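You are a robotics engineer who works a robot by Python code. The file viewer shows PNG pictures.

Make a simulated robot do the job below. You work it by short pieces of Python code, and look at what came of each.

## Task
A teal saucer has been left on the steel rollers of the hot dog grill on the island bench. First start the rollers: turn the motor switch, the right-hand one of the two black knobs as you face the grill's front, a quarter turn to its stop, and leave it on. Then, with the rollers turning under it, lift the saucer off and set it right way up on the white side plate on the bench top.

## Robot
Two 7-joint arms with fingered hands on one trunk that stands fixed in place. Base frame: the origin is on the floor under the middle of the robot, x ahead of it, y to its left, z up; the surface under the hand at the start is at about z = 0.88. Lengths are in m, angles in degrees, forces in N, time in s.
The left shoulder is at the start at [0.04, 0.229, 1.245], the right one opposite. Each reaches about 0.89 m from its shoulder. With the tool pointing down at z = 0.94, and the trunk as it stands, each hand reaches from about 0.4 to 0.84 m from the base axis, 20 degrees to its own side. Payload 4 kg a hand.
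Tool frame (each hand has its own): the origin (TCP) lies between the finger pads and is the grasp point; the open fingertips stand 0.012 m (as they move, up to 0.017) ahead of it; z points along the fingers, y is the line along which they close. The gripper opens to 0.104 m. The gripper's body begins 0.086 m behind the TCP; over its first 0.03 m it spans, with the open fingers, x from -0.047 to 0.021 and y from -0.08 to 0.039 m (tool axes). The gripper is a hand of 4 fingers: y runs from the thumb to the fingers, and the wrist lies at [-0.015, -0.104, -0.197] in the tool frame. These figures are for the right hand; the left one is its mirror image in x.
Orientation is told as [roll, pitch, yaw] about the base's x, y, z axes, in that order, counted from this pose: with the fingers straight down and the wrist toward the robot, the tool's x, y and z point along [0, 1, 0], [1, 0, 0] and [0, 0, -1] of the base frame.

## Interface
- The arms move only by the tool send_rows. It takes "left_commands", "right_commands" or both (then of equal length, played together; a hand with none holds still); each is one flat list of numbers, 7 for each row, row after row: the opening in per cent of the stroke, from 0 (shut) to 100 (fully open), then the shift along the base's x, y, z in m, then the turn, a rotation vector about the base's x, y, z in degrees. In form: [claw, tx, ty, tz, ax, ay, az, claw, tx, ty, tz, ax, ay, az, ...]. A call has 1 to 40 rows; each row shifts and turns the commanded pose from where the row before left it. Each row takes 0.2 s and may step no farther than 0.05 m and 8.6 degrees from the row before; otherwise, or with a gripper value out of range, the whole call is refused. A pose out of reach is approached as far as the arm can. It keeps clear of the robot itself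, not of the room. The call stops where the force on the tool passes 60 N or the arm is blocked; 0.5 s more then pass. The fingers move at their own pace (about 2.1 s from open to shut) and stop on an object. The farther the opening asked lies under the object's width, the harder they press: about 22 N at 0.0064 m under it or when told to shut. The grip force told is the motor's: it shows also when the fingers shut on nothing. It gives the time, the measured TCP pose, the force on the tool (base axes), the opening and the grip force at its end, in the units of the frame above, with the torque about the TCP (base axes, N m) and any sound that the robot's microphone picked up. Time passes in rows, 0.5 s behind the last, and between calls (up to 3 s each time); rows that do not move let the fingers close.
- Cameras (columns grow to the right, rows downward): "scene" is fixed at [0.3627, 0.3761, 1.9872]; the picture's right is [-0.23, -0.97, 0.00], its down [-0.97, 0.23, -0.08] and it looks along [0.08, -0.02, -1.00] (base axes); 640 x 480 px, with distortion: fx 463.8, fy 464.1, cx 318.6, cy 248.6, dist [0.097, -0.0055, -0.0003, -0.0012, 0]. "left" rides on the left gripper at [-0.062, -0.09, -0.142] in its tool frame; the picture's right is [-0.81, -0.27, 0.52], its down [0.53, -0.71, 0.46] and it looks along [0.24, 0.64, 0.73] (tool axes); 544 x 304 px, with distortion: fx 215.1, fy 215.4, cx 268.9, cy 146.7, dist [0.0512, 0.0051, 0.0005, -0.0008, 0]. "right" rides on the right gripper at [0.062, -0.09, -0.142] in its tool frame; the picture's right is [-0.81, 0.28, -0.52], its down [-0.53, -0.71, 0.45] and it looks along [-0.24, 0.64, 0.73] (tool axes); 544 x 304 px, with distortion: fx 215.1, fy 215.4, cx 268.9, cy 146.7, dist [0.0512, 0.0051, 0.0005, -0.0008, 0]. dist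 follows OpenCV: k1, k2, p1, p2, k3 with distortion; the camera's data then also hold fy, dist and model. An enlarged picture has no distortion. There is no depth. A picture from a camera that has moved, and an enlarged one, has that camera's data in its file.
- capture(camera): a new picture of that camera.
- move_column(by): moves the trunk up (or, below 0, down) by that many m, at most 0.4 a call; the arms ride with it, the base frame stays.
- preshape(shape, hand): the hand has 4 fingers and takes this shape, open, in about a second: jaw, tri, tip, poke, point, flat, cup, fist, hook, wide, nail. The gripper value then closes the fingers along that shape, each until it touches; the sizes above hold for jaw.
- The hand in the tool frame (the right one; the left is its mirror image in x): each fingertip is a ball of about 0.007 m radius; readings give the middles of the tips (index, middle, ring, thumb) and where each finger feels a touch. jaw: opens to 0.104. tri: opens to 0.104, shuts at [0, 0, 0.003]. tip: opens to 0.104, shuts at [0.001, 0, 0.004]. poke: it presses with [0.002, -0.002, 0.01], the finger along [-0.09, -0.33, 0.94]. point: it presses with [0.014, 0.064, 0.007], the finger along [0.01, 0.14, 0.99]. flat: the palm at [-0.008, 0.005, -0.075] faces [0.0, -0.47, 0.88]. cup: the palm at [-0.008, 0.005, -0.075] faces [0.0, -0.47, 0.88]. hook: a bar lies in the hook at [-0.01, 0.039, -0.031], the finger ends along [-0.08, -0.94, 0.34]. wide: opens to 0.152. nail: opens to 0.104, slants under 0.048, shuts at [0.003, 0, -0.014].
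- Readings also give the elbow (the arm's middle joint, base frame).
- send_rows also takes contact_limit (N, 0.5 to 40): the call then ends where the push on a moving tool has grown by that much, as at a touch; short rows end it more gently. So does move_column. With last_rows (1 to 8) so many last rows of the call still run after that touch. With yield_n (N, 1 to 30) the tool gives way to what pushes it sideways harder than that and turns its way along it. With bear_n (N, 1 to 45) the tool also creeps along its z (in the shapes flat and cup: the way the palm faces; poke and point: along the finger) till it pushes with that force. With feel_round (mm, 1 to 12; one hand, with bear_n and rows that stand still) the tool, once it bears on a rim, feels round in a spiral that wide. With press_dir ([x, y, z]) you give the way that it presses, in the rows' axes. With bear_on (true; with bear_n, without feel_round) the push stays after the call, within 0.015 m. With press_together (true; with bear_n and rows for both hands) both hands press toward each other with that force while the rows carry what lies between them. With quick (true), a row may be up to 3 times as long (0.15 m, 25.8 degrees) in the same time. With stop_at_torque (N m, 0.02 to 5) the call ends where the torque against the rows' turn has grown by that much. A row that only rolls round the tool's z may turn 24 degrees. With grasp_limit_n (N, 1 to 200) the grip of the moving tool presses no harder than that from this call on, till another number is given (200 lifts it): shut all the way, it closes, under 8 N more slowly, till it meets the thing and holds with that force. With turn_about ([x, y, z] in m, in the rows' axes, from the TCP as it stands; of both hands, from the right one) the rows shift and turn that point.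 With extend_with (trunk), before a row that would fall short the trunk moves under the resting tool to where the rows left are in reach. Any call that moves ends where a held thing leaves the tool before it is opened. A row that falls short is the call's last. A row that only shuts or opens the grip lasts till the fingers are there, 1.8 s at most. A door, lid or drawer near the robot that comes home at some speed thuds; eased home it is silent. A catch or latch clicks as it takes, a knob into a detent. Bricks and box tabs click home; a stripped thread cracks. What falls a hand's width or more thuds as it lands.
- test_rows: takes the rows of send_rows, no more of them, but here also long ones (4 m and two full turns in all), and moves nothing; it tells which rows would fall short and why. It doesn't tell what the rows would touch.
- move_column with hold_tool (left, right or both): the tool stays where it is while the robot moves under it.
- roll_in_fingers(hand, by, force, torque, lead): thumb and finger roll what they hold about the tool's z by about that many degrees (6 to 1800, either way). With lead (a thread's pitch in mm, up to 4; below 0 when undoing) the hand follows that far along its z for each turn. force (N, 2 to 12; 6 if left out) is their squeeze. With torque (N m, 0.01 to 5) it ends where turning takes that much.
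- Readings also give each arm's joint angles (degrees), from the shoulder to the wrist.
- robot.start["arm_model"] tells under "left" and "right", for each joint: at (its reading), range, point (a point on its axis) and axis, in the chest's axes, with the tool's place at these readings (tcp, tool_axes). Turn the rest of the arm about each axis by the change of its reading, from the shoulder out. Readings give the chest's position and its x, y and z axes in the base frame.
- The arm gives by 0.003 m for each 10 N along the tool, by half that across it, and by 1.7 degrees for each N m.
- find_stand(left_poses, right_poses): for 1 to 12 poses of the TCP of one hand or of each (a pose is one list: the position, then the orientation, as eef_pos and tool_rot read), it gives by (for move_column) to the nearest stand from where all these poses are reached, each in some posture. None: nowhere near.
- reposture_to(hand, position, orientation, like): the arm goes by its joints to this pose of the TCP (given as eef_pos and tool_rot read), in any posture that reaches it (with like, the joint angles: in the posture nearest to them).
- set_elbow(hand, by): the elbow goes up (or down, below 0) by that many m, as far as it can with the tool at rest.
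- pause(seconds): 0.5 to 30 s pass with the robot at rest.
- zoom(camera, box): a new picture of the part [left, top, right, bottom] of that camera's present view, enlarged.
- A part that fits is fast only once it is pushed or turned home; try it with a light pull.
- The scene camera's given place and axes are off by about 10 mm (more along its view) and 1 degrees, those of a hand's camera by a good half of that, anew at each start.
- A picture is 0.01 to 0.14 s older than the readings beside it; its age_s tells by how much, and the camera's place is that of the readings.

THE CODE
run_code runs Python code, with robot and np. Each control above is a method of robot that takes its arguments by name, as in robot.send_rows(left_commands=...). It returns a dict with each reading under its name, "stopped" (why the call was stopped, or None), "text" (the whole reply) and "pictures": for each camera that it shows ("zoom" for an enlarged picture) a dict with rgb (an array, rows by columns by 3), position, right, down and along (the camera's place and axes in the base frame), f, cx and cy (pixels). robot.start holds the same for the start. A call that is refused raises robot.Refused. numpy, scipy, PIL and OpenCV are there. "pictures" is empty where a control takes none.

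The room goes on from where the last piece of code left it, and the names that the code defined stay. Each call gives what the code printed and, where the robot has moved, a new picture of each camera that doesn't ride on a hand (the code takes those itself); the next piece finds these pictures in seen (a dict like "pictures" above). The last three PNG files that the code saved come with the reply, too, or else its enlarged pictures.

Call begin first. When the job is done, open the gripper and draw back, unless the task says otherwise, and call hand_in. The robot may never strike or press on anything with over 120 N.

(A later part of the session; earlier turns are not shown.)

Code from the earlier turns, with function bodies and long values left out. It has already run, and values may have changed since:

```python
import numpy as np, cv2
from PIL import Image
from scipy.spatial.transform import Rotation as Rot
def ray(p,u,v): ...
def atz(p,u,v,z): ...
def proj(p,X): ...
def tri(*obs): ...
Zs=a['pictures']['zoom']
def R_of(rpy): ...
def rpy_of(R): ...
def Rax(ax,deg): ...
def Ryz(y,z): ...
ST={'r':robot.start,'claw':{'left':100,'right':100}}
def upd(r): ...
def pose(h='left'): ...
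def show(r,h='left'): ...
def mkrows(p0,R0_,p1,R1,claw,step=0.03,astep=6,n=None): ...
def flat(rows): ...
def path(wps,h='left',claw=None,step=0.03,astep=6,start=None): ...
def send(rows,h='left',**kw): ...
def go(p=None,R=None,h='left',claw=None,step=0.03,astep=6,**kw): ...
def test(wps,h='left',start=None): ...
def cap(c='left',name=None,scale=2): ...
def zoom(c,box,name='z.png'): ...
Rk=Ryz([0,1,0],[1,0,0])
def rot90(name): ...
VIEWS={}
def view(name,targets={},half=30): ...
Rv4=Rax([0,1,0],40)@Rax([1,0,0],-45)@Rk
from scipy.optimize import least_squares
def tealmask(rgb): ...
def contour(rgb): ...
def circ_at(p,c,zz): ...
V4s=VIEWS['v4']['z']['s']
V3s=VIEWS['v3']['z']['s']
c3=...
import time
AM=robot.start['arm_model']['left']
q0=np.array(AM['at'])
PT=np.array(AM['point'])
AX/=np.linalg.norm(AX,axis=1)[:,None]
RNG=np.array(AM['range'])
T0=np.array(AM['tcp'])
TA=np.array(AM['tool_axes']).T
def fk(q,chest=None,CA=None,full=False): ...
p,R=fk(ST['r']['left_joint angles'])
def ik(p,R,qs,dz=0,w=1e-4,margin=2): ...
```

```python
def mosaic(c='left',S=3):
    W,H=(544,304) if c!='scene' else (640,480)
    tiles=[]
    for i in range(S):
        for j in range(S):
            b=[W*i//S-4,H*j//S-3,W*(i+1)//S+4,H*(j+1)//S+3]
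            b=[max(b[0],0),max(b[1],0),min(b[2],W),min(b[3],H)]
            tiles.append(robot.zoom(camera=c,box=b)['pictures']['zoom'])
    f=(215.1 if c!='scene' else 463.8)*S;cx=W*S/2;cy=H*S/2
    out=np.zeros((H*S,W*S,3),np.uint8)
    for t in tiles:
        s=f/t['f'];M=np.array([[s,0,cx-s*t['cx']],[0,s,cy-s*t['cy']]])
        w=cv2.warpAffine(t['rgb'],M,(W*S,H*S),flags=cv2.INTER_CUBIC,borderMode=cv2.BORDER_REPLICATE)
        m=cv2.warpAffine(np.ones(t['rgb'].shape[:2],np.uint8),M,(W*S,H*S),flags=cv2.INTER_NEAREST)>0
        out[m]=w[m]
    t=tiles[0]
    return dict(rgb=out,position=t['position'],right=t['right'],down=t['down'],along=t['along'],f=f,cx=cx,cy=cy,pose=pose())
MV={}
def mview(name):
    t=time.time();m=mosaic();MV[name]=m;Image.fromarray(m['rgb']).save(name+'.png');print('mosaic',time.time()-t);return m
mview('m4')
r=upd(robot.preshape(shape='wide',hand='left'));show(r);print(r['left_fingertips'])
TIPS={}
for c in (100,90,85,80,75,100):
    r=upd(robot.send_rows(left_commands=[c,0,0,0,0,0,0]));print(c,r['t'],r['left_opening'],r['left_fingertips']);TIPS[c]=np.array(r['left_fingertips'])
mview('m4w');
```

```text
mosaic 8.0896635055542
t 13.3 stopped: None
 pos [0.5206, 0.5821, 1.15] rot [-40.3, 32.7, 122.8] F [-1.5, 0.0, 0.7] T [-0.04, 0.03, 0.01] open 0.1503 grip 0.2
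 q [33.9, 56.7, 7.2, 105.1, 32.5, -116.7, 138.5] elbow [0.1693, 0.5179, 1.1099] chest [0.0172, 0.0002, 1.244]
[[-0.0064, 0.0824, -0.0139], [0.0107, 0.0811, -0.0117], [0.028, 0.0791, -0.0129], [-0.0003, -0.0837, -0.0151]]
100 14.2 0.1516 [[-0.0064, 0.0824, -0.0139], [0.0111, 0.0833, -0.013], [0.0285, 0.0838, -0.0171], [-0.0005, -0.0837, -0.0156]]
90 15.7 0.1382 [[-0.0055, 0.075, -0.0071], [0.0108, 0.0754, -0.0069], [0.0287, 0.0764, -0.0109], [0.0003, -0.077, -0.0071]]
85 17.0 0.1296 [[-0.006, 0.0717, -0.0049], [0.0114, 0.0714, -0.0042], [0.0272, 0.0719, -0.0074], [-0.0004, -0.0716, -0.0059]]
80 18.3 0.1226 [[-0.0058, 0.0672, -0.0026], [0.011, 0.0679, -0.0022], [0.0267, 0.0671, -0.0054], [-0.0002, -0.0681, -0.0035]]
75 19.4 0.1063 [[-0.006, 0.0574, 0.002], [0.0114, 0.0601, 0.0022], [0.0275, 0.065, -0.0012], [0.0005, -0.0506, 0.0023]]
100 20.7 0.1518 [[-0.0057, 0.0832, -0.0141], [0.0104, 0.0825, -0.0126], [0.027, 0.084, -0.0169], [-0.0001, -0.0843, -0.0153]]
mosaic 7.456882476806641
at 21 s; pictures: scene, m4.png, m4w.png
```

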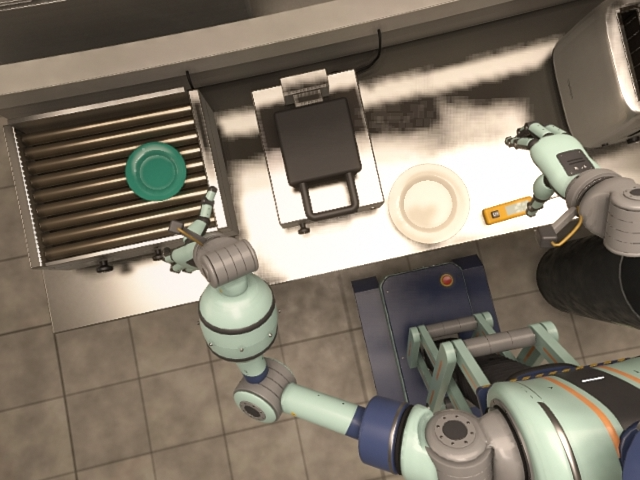

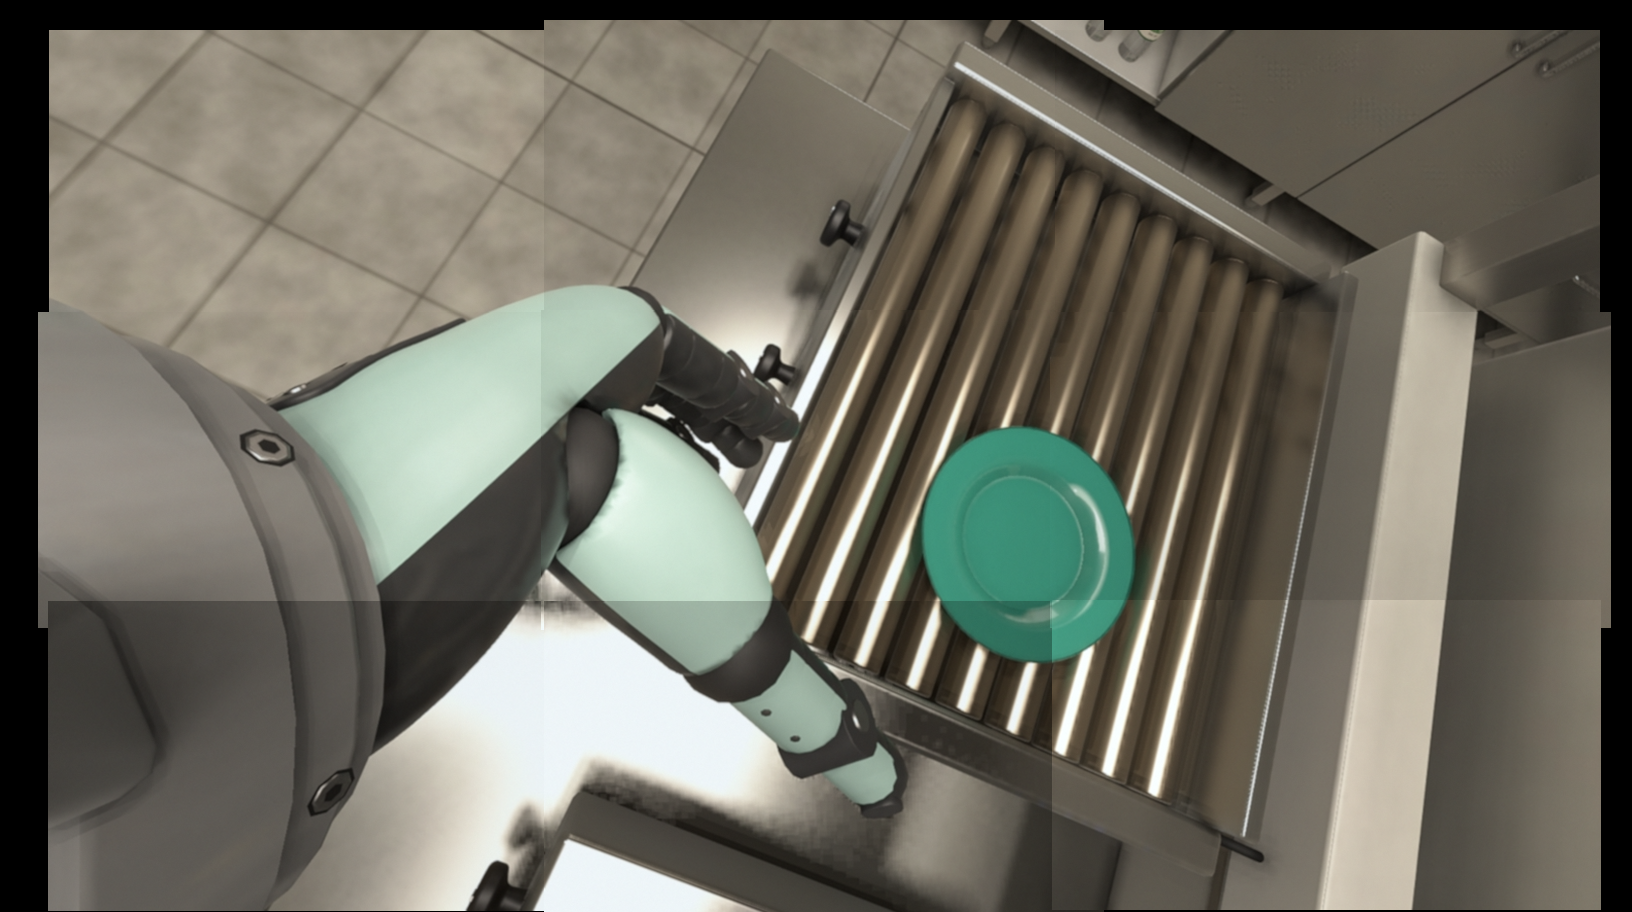

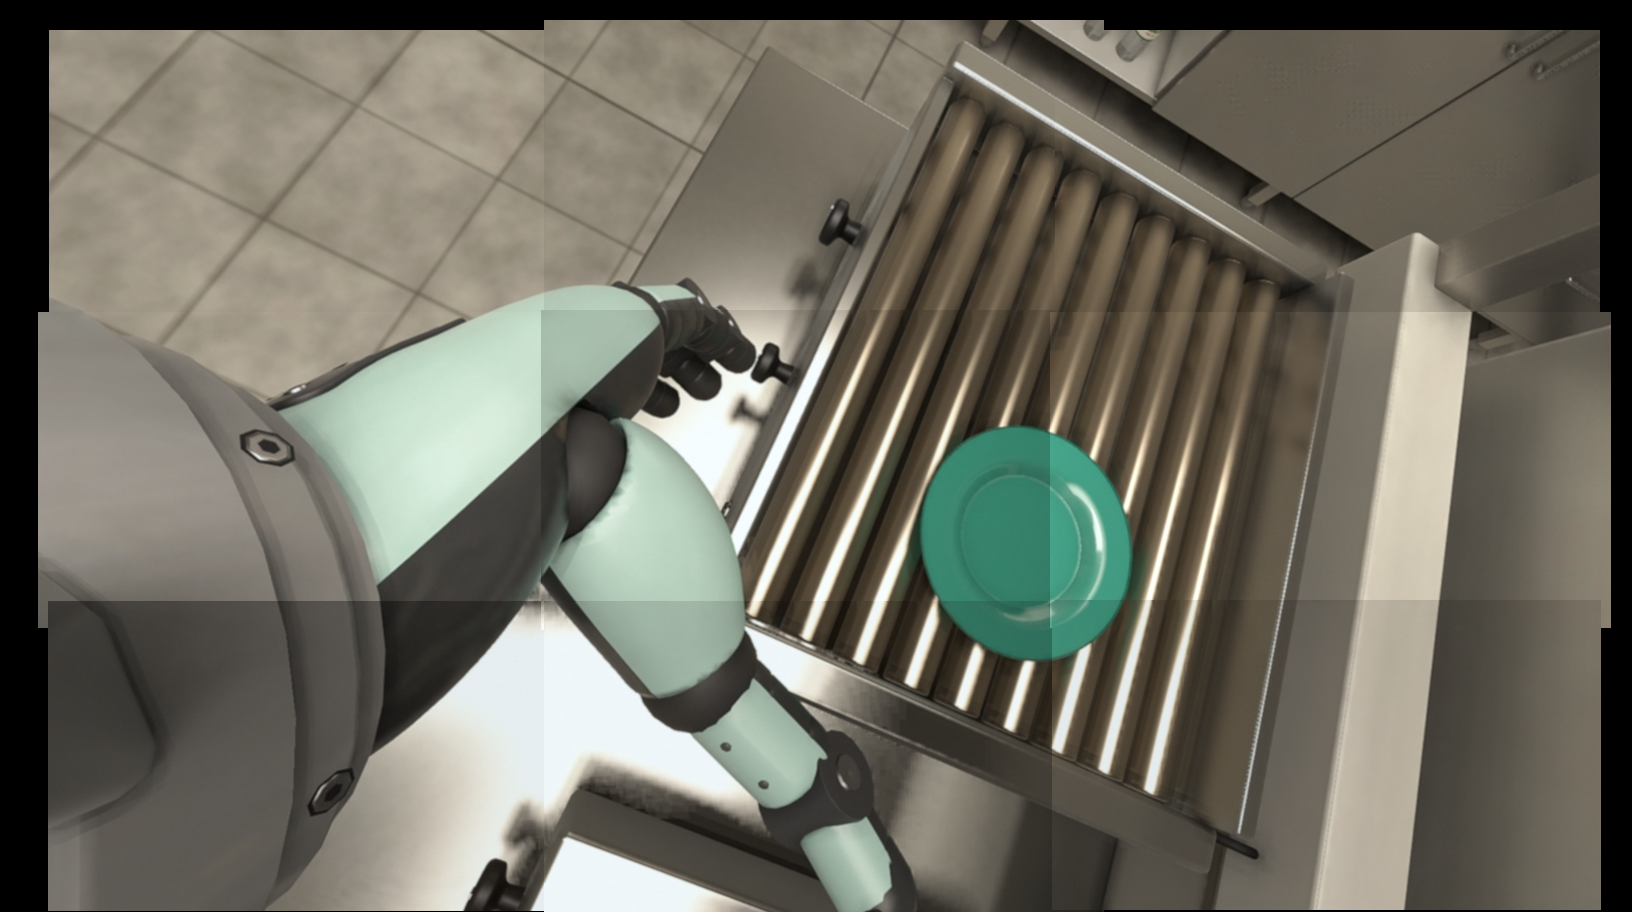

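```python
MR0=mosaic('right');Image.fromarray(MR0['rgb']).save('mr0.png')
test([([0.36,-0.24,1.30],None)],h='right')
r=go([0.36,-0.24,1.30],None,h='right')
r=upd(robot.preshape(shape='jaw',hand='left'))
Rv5=Rax([1,0,0],-10)@Rk
test([([0.38,0.62,1.13],Rax([0,1,0],10)@Rax([1,0,0],-45)@Rk),([0.36,0.62,0.97],Rv5)])
```

```text
6 every row is in reach
right fingertips at the last pose, as now bent (base frame): [[0.417, -0.234, 1.298], [0.418, -0.251, 1.297], [0.418, -0.268, 1.301], [0.3, -0.24, 1.299]]
t 23.7 stopped: None
 pos [0.3601, -0.2409, 1.3009] rot [-0.1, 0.0, -0.1] F [-0.3, -0.4, -0.8] T [0.0, 0.03, 0.0] open 0.1036 grip 0.0
 q [125.1, 64.9, -70.3, 132.6, -79.0, 103.6, -111.3] elbow [0.1752, -0.5279, 1.3545] chest [0.0171, -0.0004, 1.2459]
9 every row is in reach
left fingertips at the last pose, as now bent (base frame): [[0.362, 0.679, 0.965], [0.364, 0.676, 0.949], [0.36, 0.674, 0.933], [0.361, 0.562, 0.981]]
at 25 s; pictures: scene, mr0.png
```

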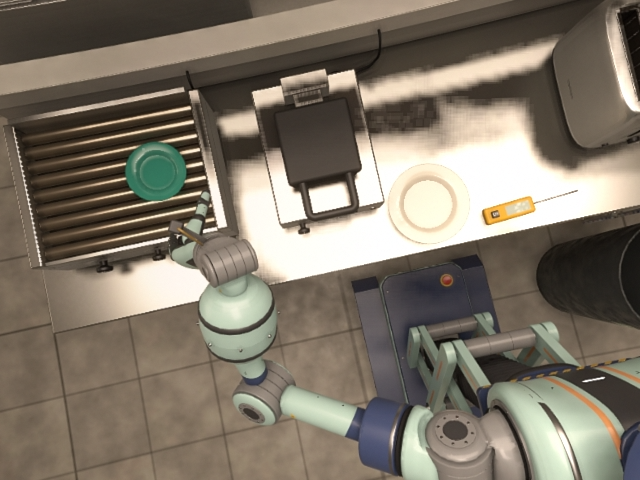

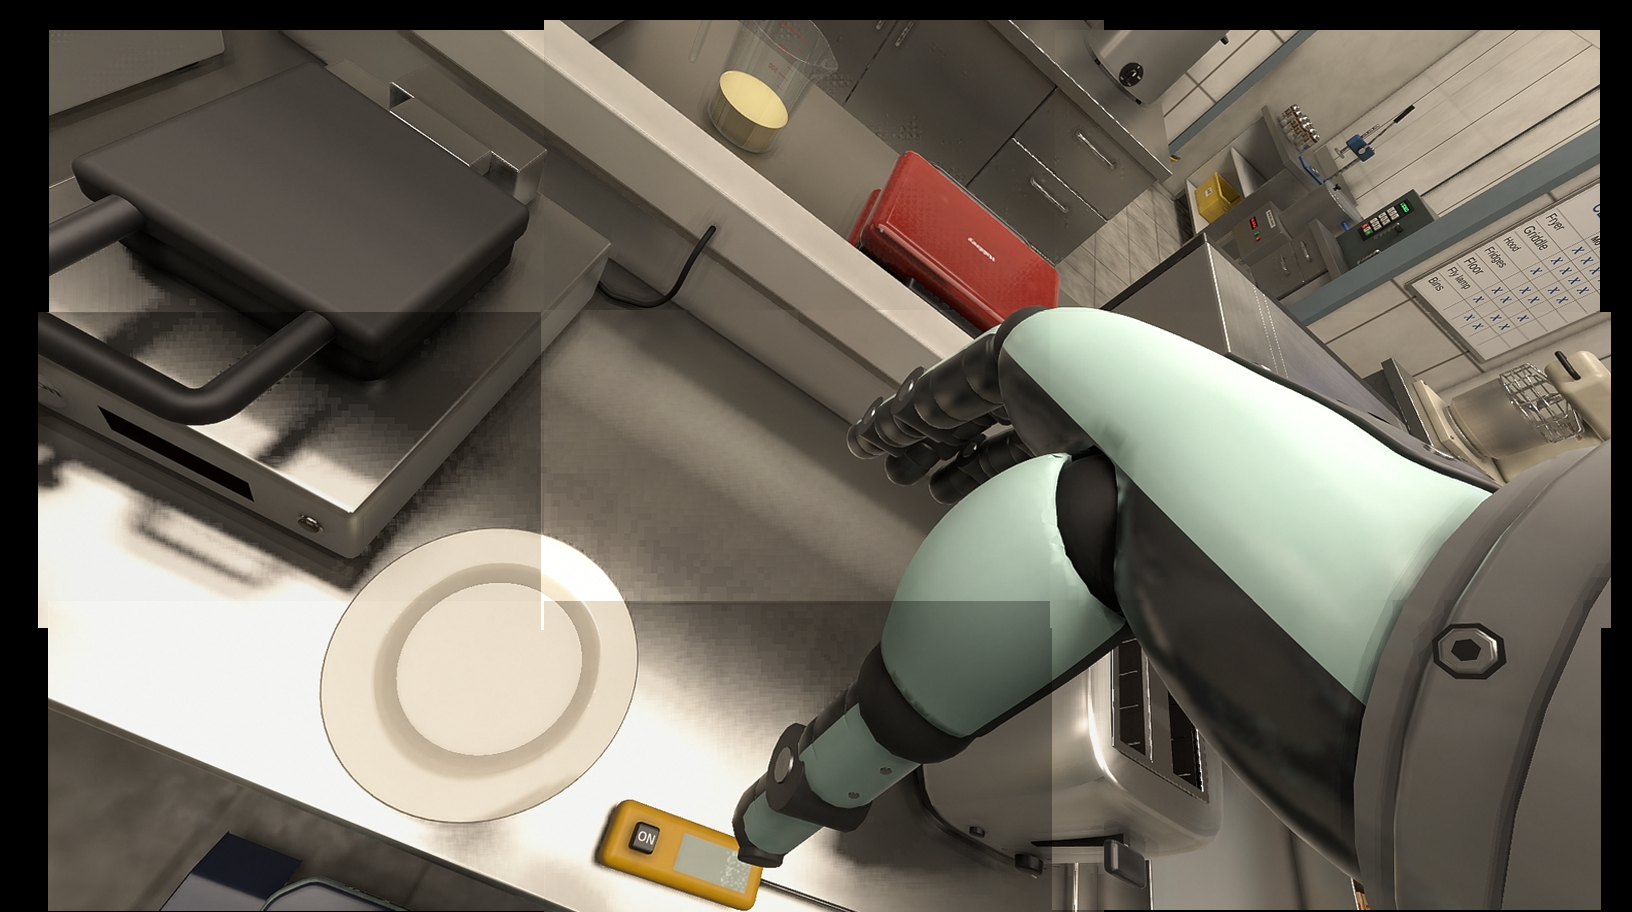

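```python
r=go([0.38,0.62,1.13],Rax([0,1,0],10)@Rax([1,0,0],-45)@Rk)
mview('m5')
r=go([0.36,0.64,0.97],Rv5)
mview('m6');print(MV['m6']['position'])
```

```text
t 29.0 stopped: None
 pos [0.3795, 0.6186, 1.131] rot [-76.2, 44.2, 99.4] F [-0.5, 0.4, -0.1] T [-0.02, -0.02, 0.0] open 0.0964 grip 0.1
 q [-7.0, 33.1, 61.4, 129.8, 39.6, -91.8, 126.7] elbow [0.0206, 0.4383, 0.9711] chest [0.0161, -0.0002, 1.2457]
mosaic 13.21975827217102
t 37.0 stopped: None
 pos [0.3611, 0.6428, 0.9676] rot [-90.1, 10.2, 90.2] F [-0.4, 0.4, 0.6] T [0.04, 0.01, 0.0] open 0.0964 grip 0.2
 q [-25.2, 12.6, 50.0, 110.8, 36.5, -17.1, 89.8] elbow [-0.0834, 0.3256, 0.9381] chest [0.0161, -0.0007, 1.2457]
mosaic 13.286588430404663
[0.2181 0.5646 1.0462]
at 41 s; pictures: scene, m5.png, m6.png
```

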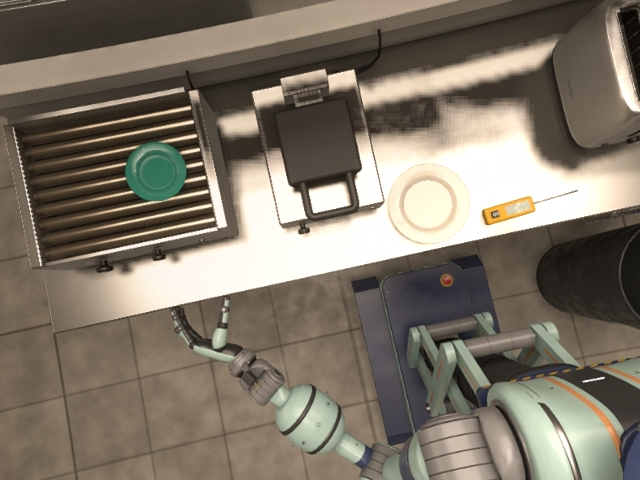

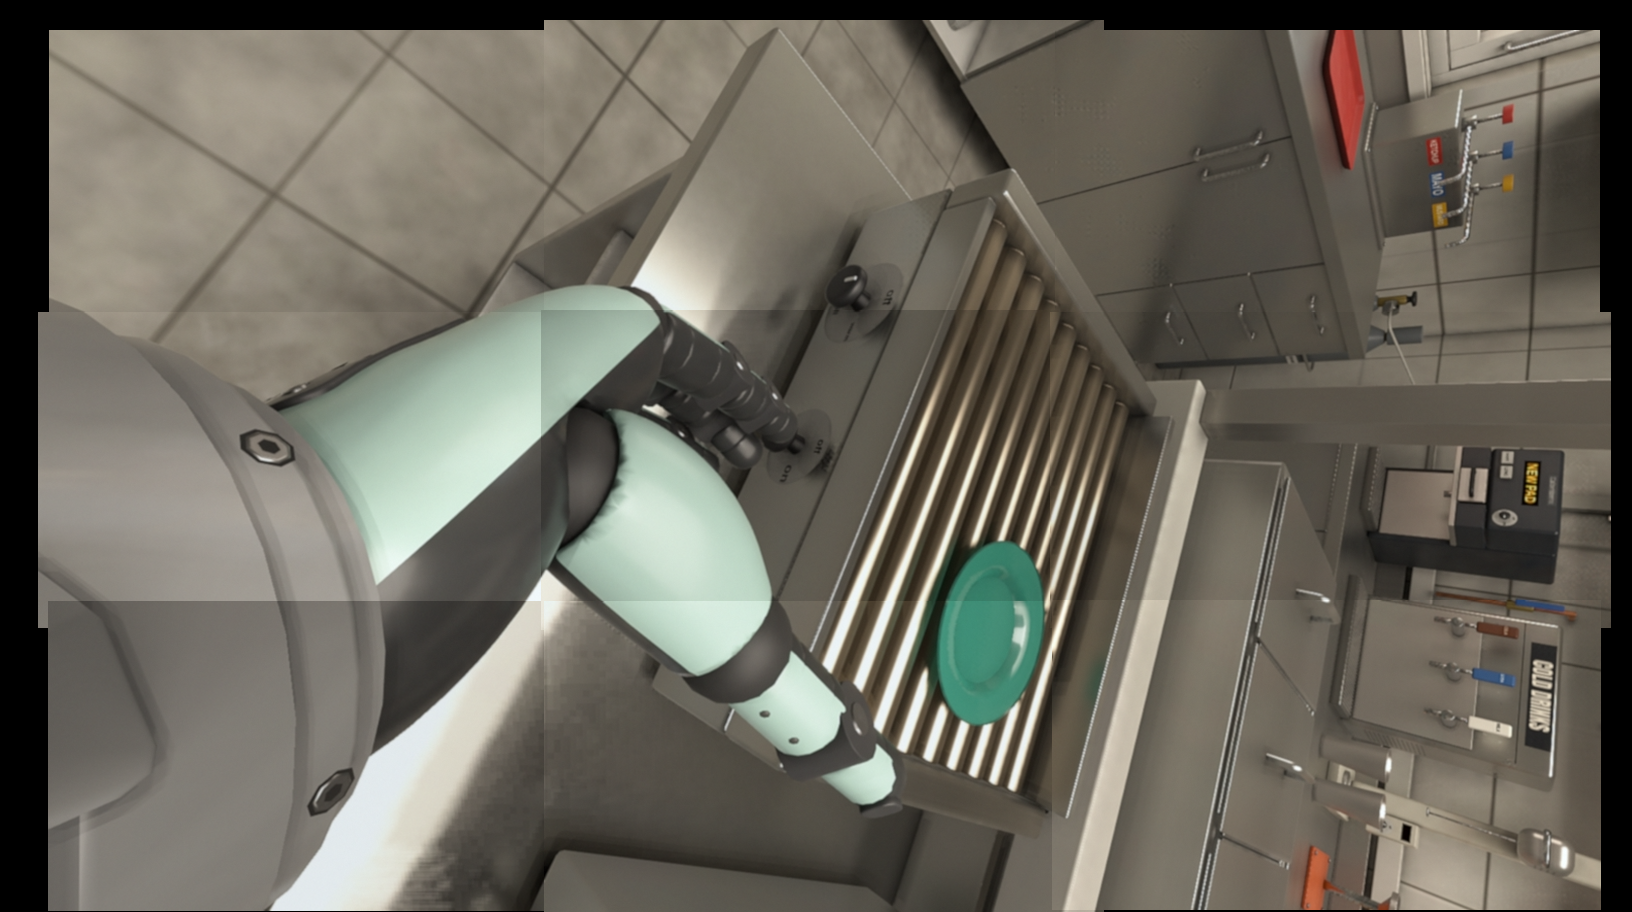

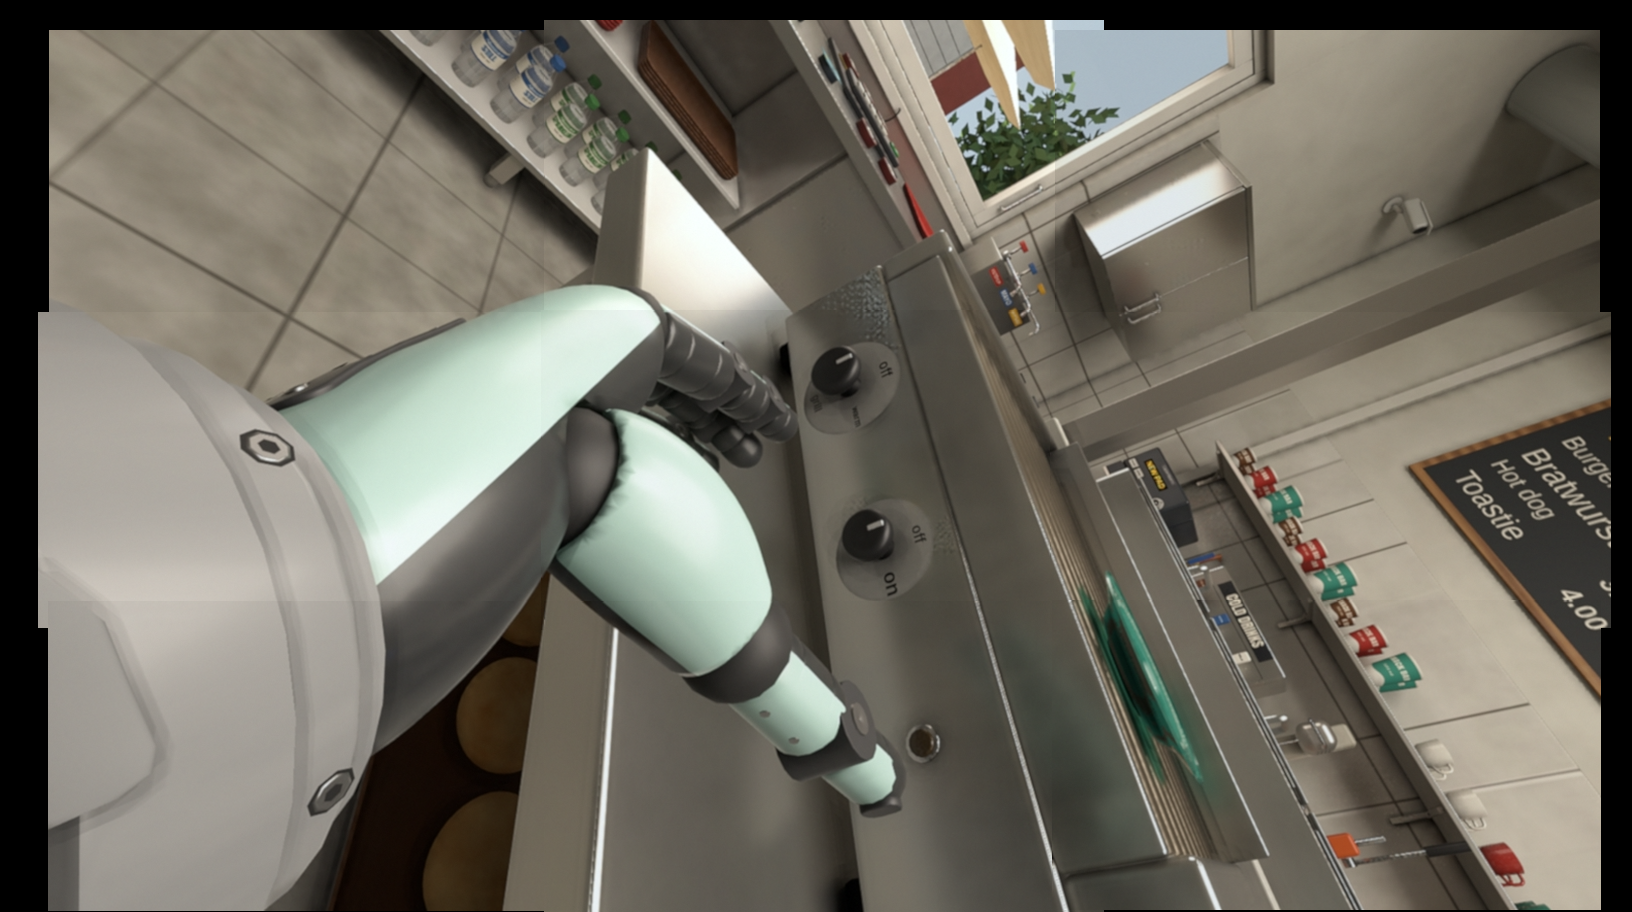

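```python
print(ST['r']['left_fingertips'],ST['r']['left_shape'])
A1=zoom('left',[345,185,425,275],'a1.png');A2=zoom('left',[340,245,440,304],'a2.png')
def rect(p,O,eu,ev,W,H,res,name,grid=0.01):
    # plane through O (top-left), axes eu, ev
    uu,vv=np.meshgrid(np.arange(int(W/res)),np.arange(int(H/res)))
    X=np.array(O)+uu[...,None]*res*np.array(eu,float)+vv[...,None]*res*np.array(ev,float)
    m=proj(p,X.reshape(-1,3)).reshape(*uu.shape,2).astype(np.float32)
    im=cv2.remap(p['rgb'],m[...,0],m[...,1],cv2.INTER_CUBIC).copy()
    iu=int(np.argmax(np.abs(eu)));iv=int(np.argmax(np.abs(ev)))
    for k in range(int(W/grid)+1):
        u=int(k*grid/res);cv2.line(im,(u,0),(u,8),(255,255,0),1)
        if k%2==0:cv2.putText(im,'%.2f'%(O[iu]+eu[iu]*k*grid),(u-15,20),0,0.35,(255,255,0))
    for k in range(int(H/grid)+1):
        v=int(k*grid/res);cv2.line(im,(0,v),(8,v),(255,255,0),1);cv2.putText(im,'%.2f'%(O[iv]+ev[iv]*k*grid),(10,v+4),0,0.35,(255,255,0))
    if name:Image.fromarray(im).save(name)
    return im
rect(A1,[0.66,0.76,1.07],[0,-1,0],[0,0,-1],0.2,0.1,0.0002,'r1.png');
```

```text
[[-0.0061, 0.059, 0.0019], [0.0105, 0.0595, 0.0041], [0.0269, 0.0607, -0.0002], [-0.0001, -0.0581, 0.0014]] jaw
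at 44 s; pictures: a1.png, a2.png, r1.png
```

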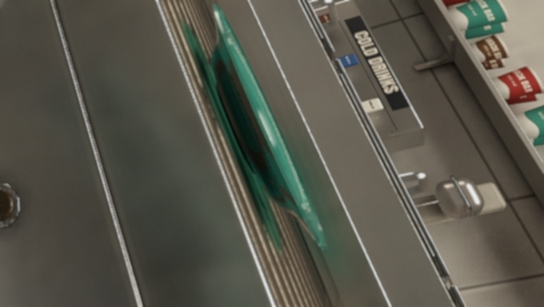

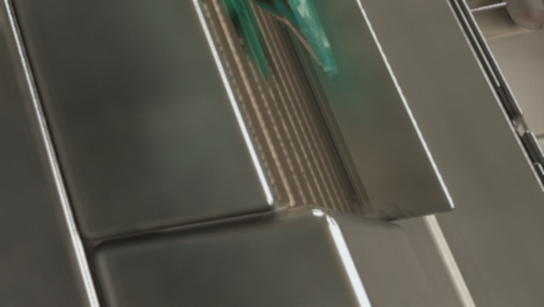

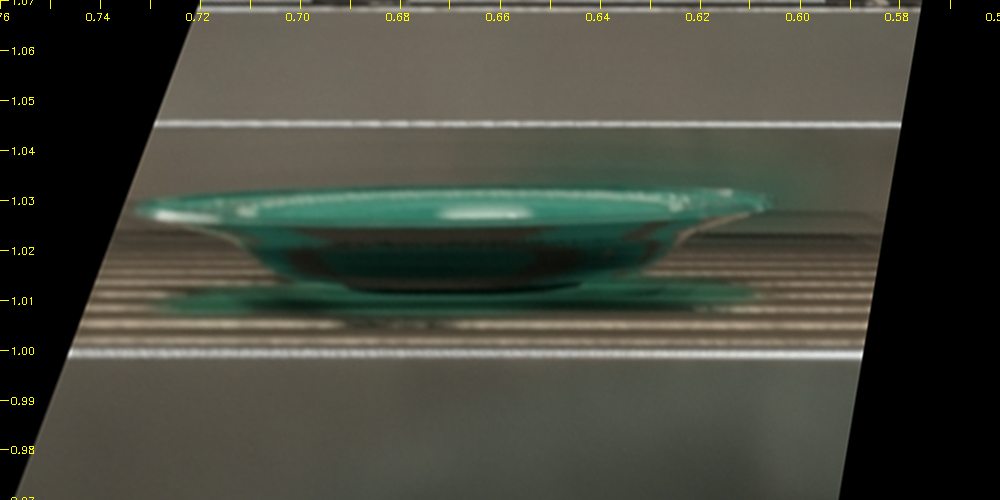

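```python
def Rg(th,yaw=90,roll=0):
    # closing line at heading yaw, leaning th outward; roll lowers the thumb side
    R=Rax([0,1,0],-th)@Ryz([0,1,0],[0,0,-1])
    R=Rax([1,0,0],roll)@R
    return Rax([0,0,1],yaw-90)@R
def reach(p,R):
    r=robot.find_stand(left_poses=[[*map(float,p),*map(float,rpy_of(R))]]);return r.get('by'),r['text']
t=time.time()
for th,yaw,roll in [(0,45,0),(15,65,2),(25,75,3),(25,90,3),(35,85,5),(45,90,6)]:
    lo,hi=0.56,0.80;by=None
    for _ in range(5):
        m=(lo+hi)/2;b,tx=reach([m,0.668,1.03],Rg(th,yaw,roll))
        if 'None' in tx: hi=m
        else: lo=m;by=tx
    R=Rg(th,yaw,roll);w=np.array([lo,0.668,1.03])+R@[0.015,-0.104,-0.197]
    print(th,yaw,roll,round(lo,3),by,'wrist',w,np.linalg.norm(w[:2]-[0.05,0.229]),time.time()-t)
```

```text
0 45 0 0.628 by: 0.0 wrist [0.5434 0.6051 1.227 ] 0.6203428248672954 3.9082283973693848
15 65 2 0.658 by: 0.0 wrist [0.5515 0.5956 1.2127] 0.6211798252375749 6.197110891342163
25 75 3 0.68 by: 0.0 wrist [0.5572 0.584  1.1965] 0.6191482469969138 8.440438270568848
25 90 3 0.673 by: 0.0 wrist [0.5756 0.5551 1.1965] 0.6186019152613994 10.622982501983643
35 85 5 0.703 by: 0.0 wrist [0.5675 0.5624 1.1731] 0.615627080699724 12.663533926010132
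45 90 6 0.732 by: -0.1 wrist [0.5826 0.5511 1.1471] 0.6224270521890295 14.807931661605835
at 55 s; pictures: scene
```

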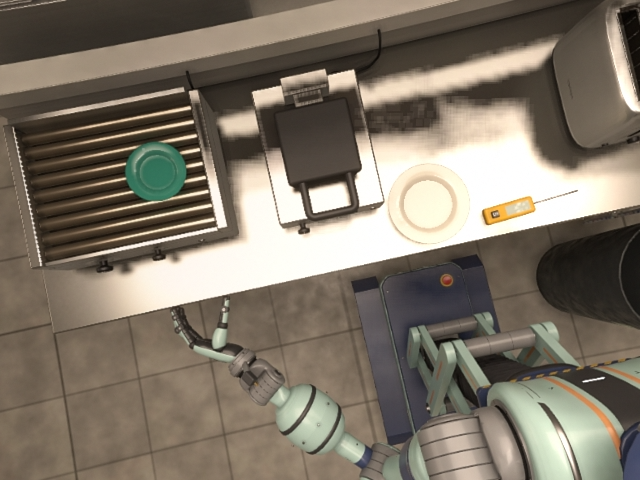

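```python
sift=cv2.SIFT_create(nfeatures=6000,contrastThreshold=0.015)
handmask=np.full((912,1632),255,np.uint8)
cv2.fillPoly(handmask,[np.array([(0,280),(280,380),(570,265),(700,270),(815,410),(790,470),(790,600),(920,770),(920,912),(780,912),(640,720),(520,600),(380,770),(300,912),(0,912)])],0)
handmask[:40]=0;handmask[:,:60]=0;handmask[:,1590:]=0
def feats(m):
    if 'kp' not in m:
        g=cv2.cvtColor(m['rgb'],cv2.COLOR_RGB2GRAY);k,d=sift.detectAndCompute(g,handmask);m['kp']=np.array([x.pt for x in k]);m['des']=d
    return m['kp'],m['des']
def matches(a,b):
    ka,da=feats(a);kb,db=feats(b);out=[]
    for m,n in cv2.BFMatcher().knnMatch(da,db,k=2):
        if m.distance<0.75*n.distance:
            u=ka[m.queryIdx];v=kb[m.trainIdx];oa,ra=ray(a,*u);ob,rb=ray(b,*v)
            nn=np.cross(ob-oa,ra);e=abs(nn@rb)/np.linalg.norm(nn)
            if e<0.03: out.append((u,v))
    return out
for a,b in [('m4','m5'),('m5','m6'),('m4','m6')]: print(a,b,len(matches(MV[a],MV[b])))
def Rkn(phi,tau=40): return Rax([1,0,0],phi)@Rax([0,1,0],tau)@Rk
Pk=np.array([0.503,0.730,0.918])
Ph=np.array([0.62,0.668,1.09]);G=Rg(25,75,3)
wps=[([0.40,0.70,1.0],Rkn(-35)),(Pk,None),(None,Rkn(10)),(None,Rkn(60)),([0.46,0.72,0.96],None),([0.47,0.70,1.08],Rkn(20,50)),(Ph,G),([0.68,0.668,1.03],None)]
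test(wps);
```

```text
m4 m5 3
m5 m6 56
m4 m6 8
34 every row is in reach
left fingertips at the last pose, as now bent (base frame): [[0.7, 0.722, 1.036], [0.686, 0.727, 1.027], [0.671, 0.732, 1.024], [0.664, 0.61, 1.027]]
at 57 s; pictures: scene
```

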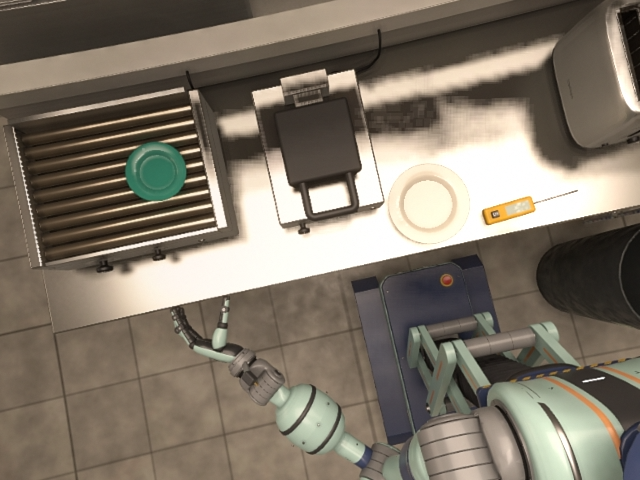

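```python
r=upd(robot.preshape(shape='wide',hand='left'))
r=send(path([([0.38,0.68,1.0],Rkn(-15,20)),([0.44,0.72,0.97],Rkn(-35))],claw=35))
print(r['left_fingertips'])
mview('m7')
r=go([0.44,0.72,0.97],Rkn(10));mview('m8')
r=go([0.44,0.72,0.97],Rkn(55));mview('m9');
```

```text
t 63.3 stopped: None
 pos [0.4384, 0.7189, 0.9716] rot [-50.0, 34.8, 89.9] F [0.6, 1.1, 0.2] T [-0.02, -0.02, -0.01] open 0.0536 grip 0.0
 q [-16.2, 54.3, 43.7, 83.5, 61.0, -66.0, 89.0] elbow [0.0104, 0.5192, 1.0621] chest [0.016, -0.0004, 1.2456]
[[-0.0062, 0.0337, 0.0038], [0.0113, 0.0337, 0.0036], [0.0277, 0.0351, 0.0005], [0.0, -0.0351, 0.002]]
mosaic 11.329513549804688
t 66.1 stopped: None
 pos [0.4395, 0.7207, 0.9697] rot [-50.0, -9.9, 89.9] F [-0.1, 0.1, 0.1] T [0.0, -0.01, -0.04] open 0.0535 grip 0.0
 q [-21.7, 43.7, 37.7, 101.3, 10.0, -46.7, 97.8] elbow [-0.0248, 0.4801, 1.0165] chest [0.016, -0.0003, 1.2456]
mosaic 10.507455825805664
t 68.8 stopped: None
 pos [0.4404, 0.7191, 0.9703] rot [-49.9, -54.7, 90.0] F [-0.2, 0.2, 0.5] T [-0.01, 0.01, 0.03] open 0.0535 grip 0.2
 q [-0.7, 13.5, 48.3, 93.2, -68.5, -4.7, 104.6] elbow [0.0552, 0.3318, 0.9174] chest [0.016, -0.0003, 1.2461]
mosaic 10.417988300323486
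at 69 s; pictures: scene, m7.png, m8.png, m9.png
```

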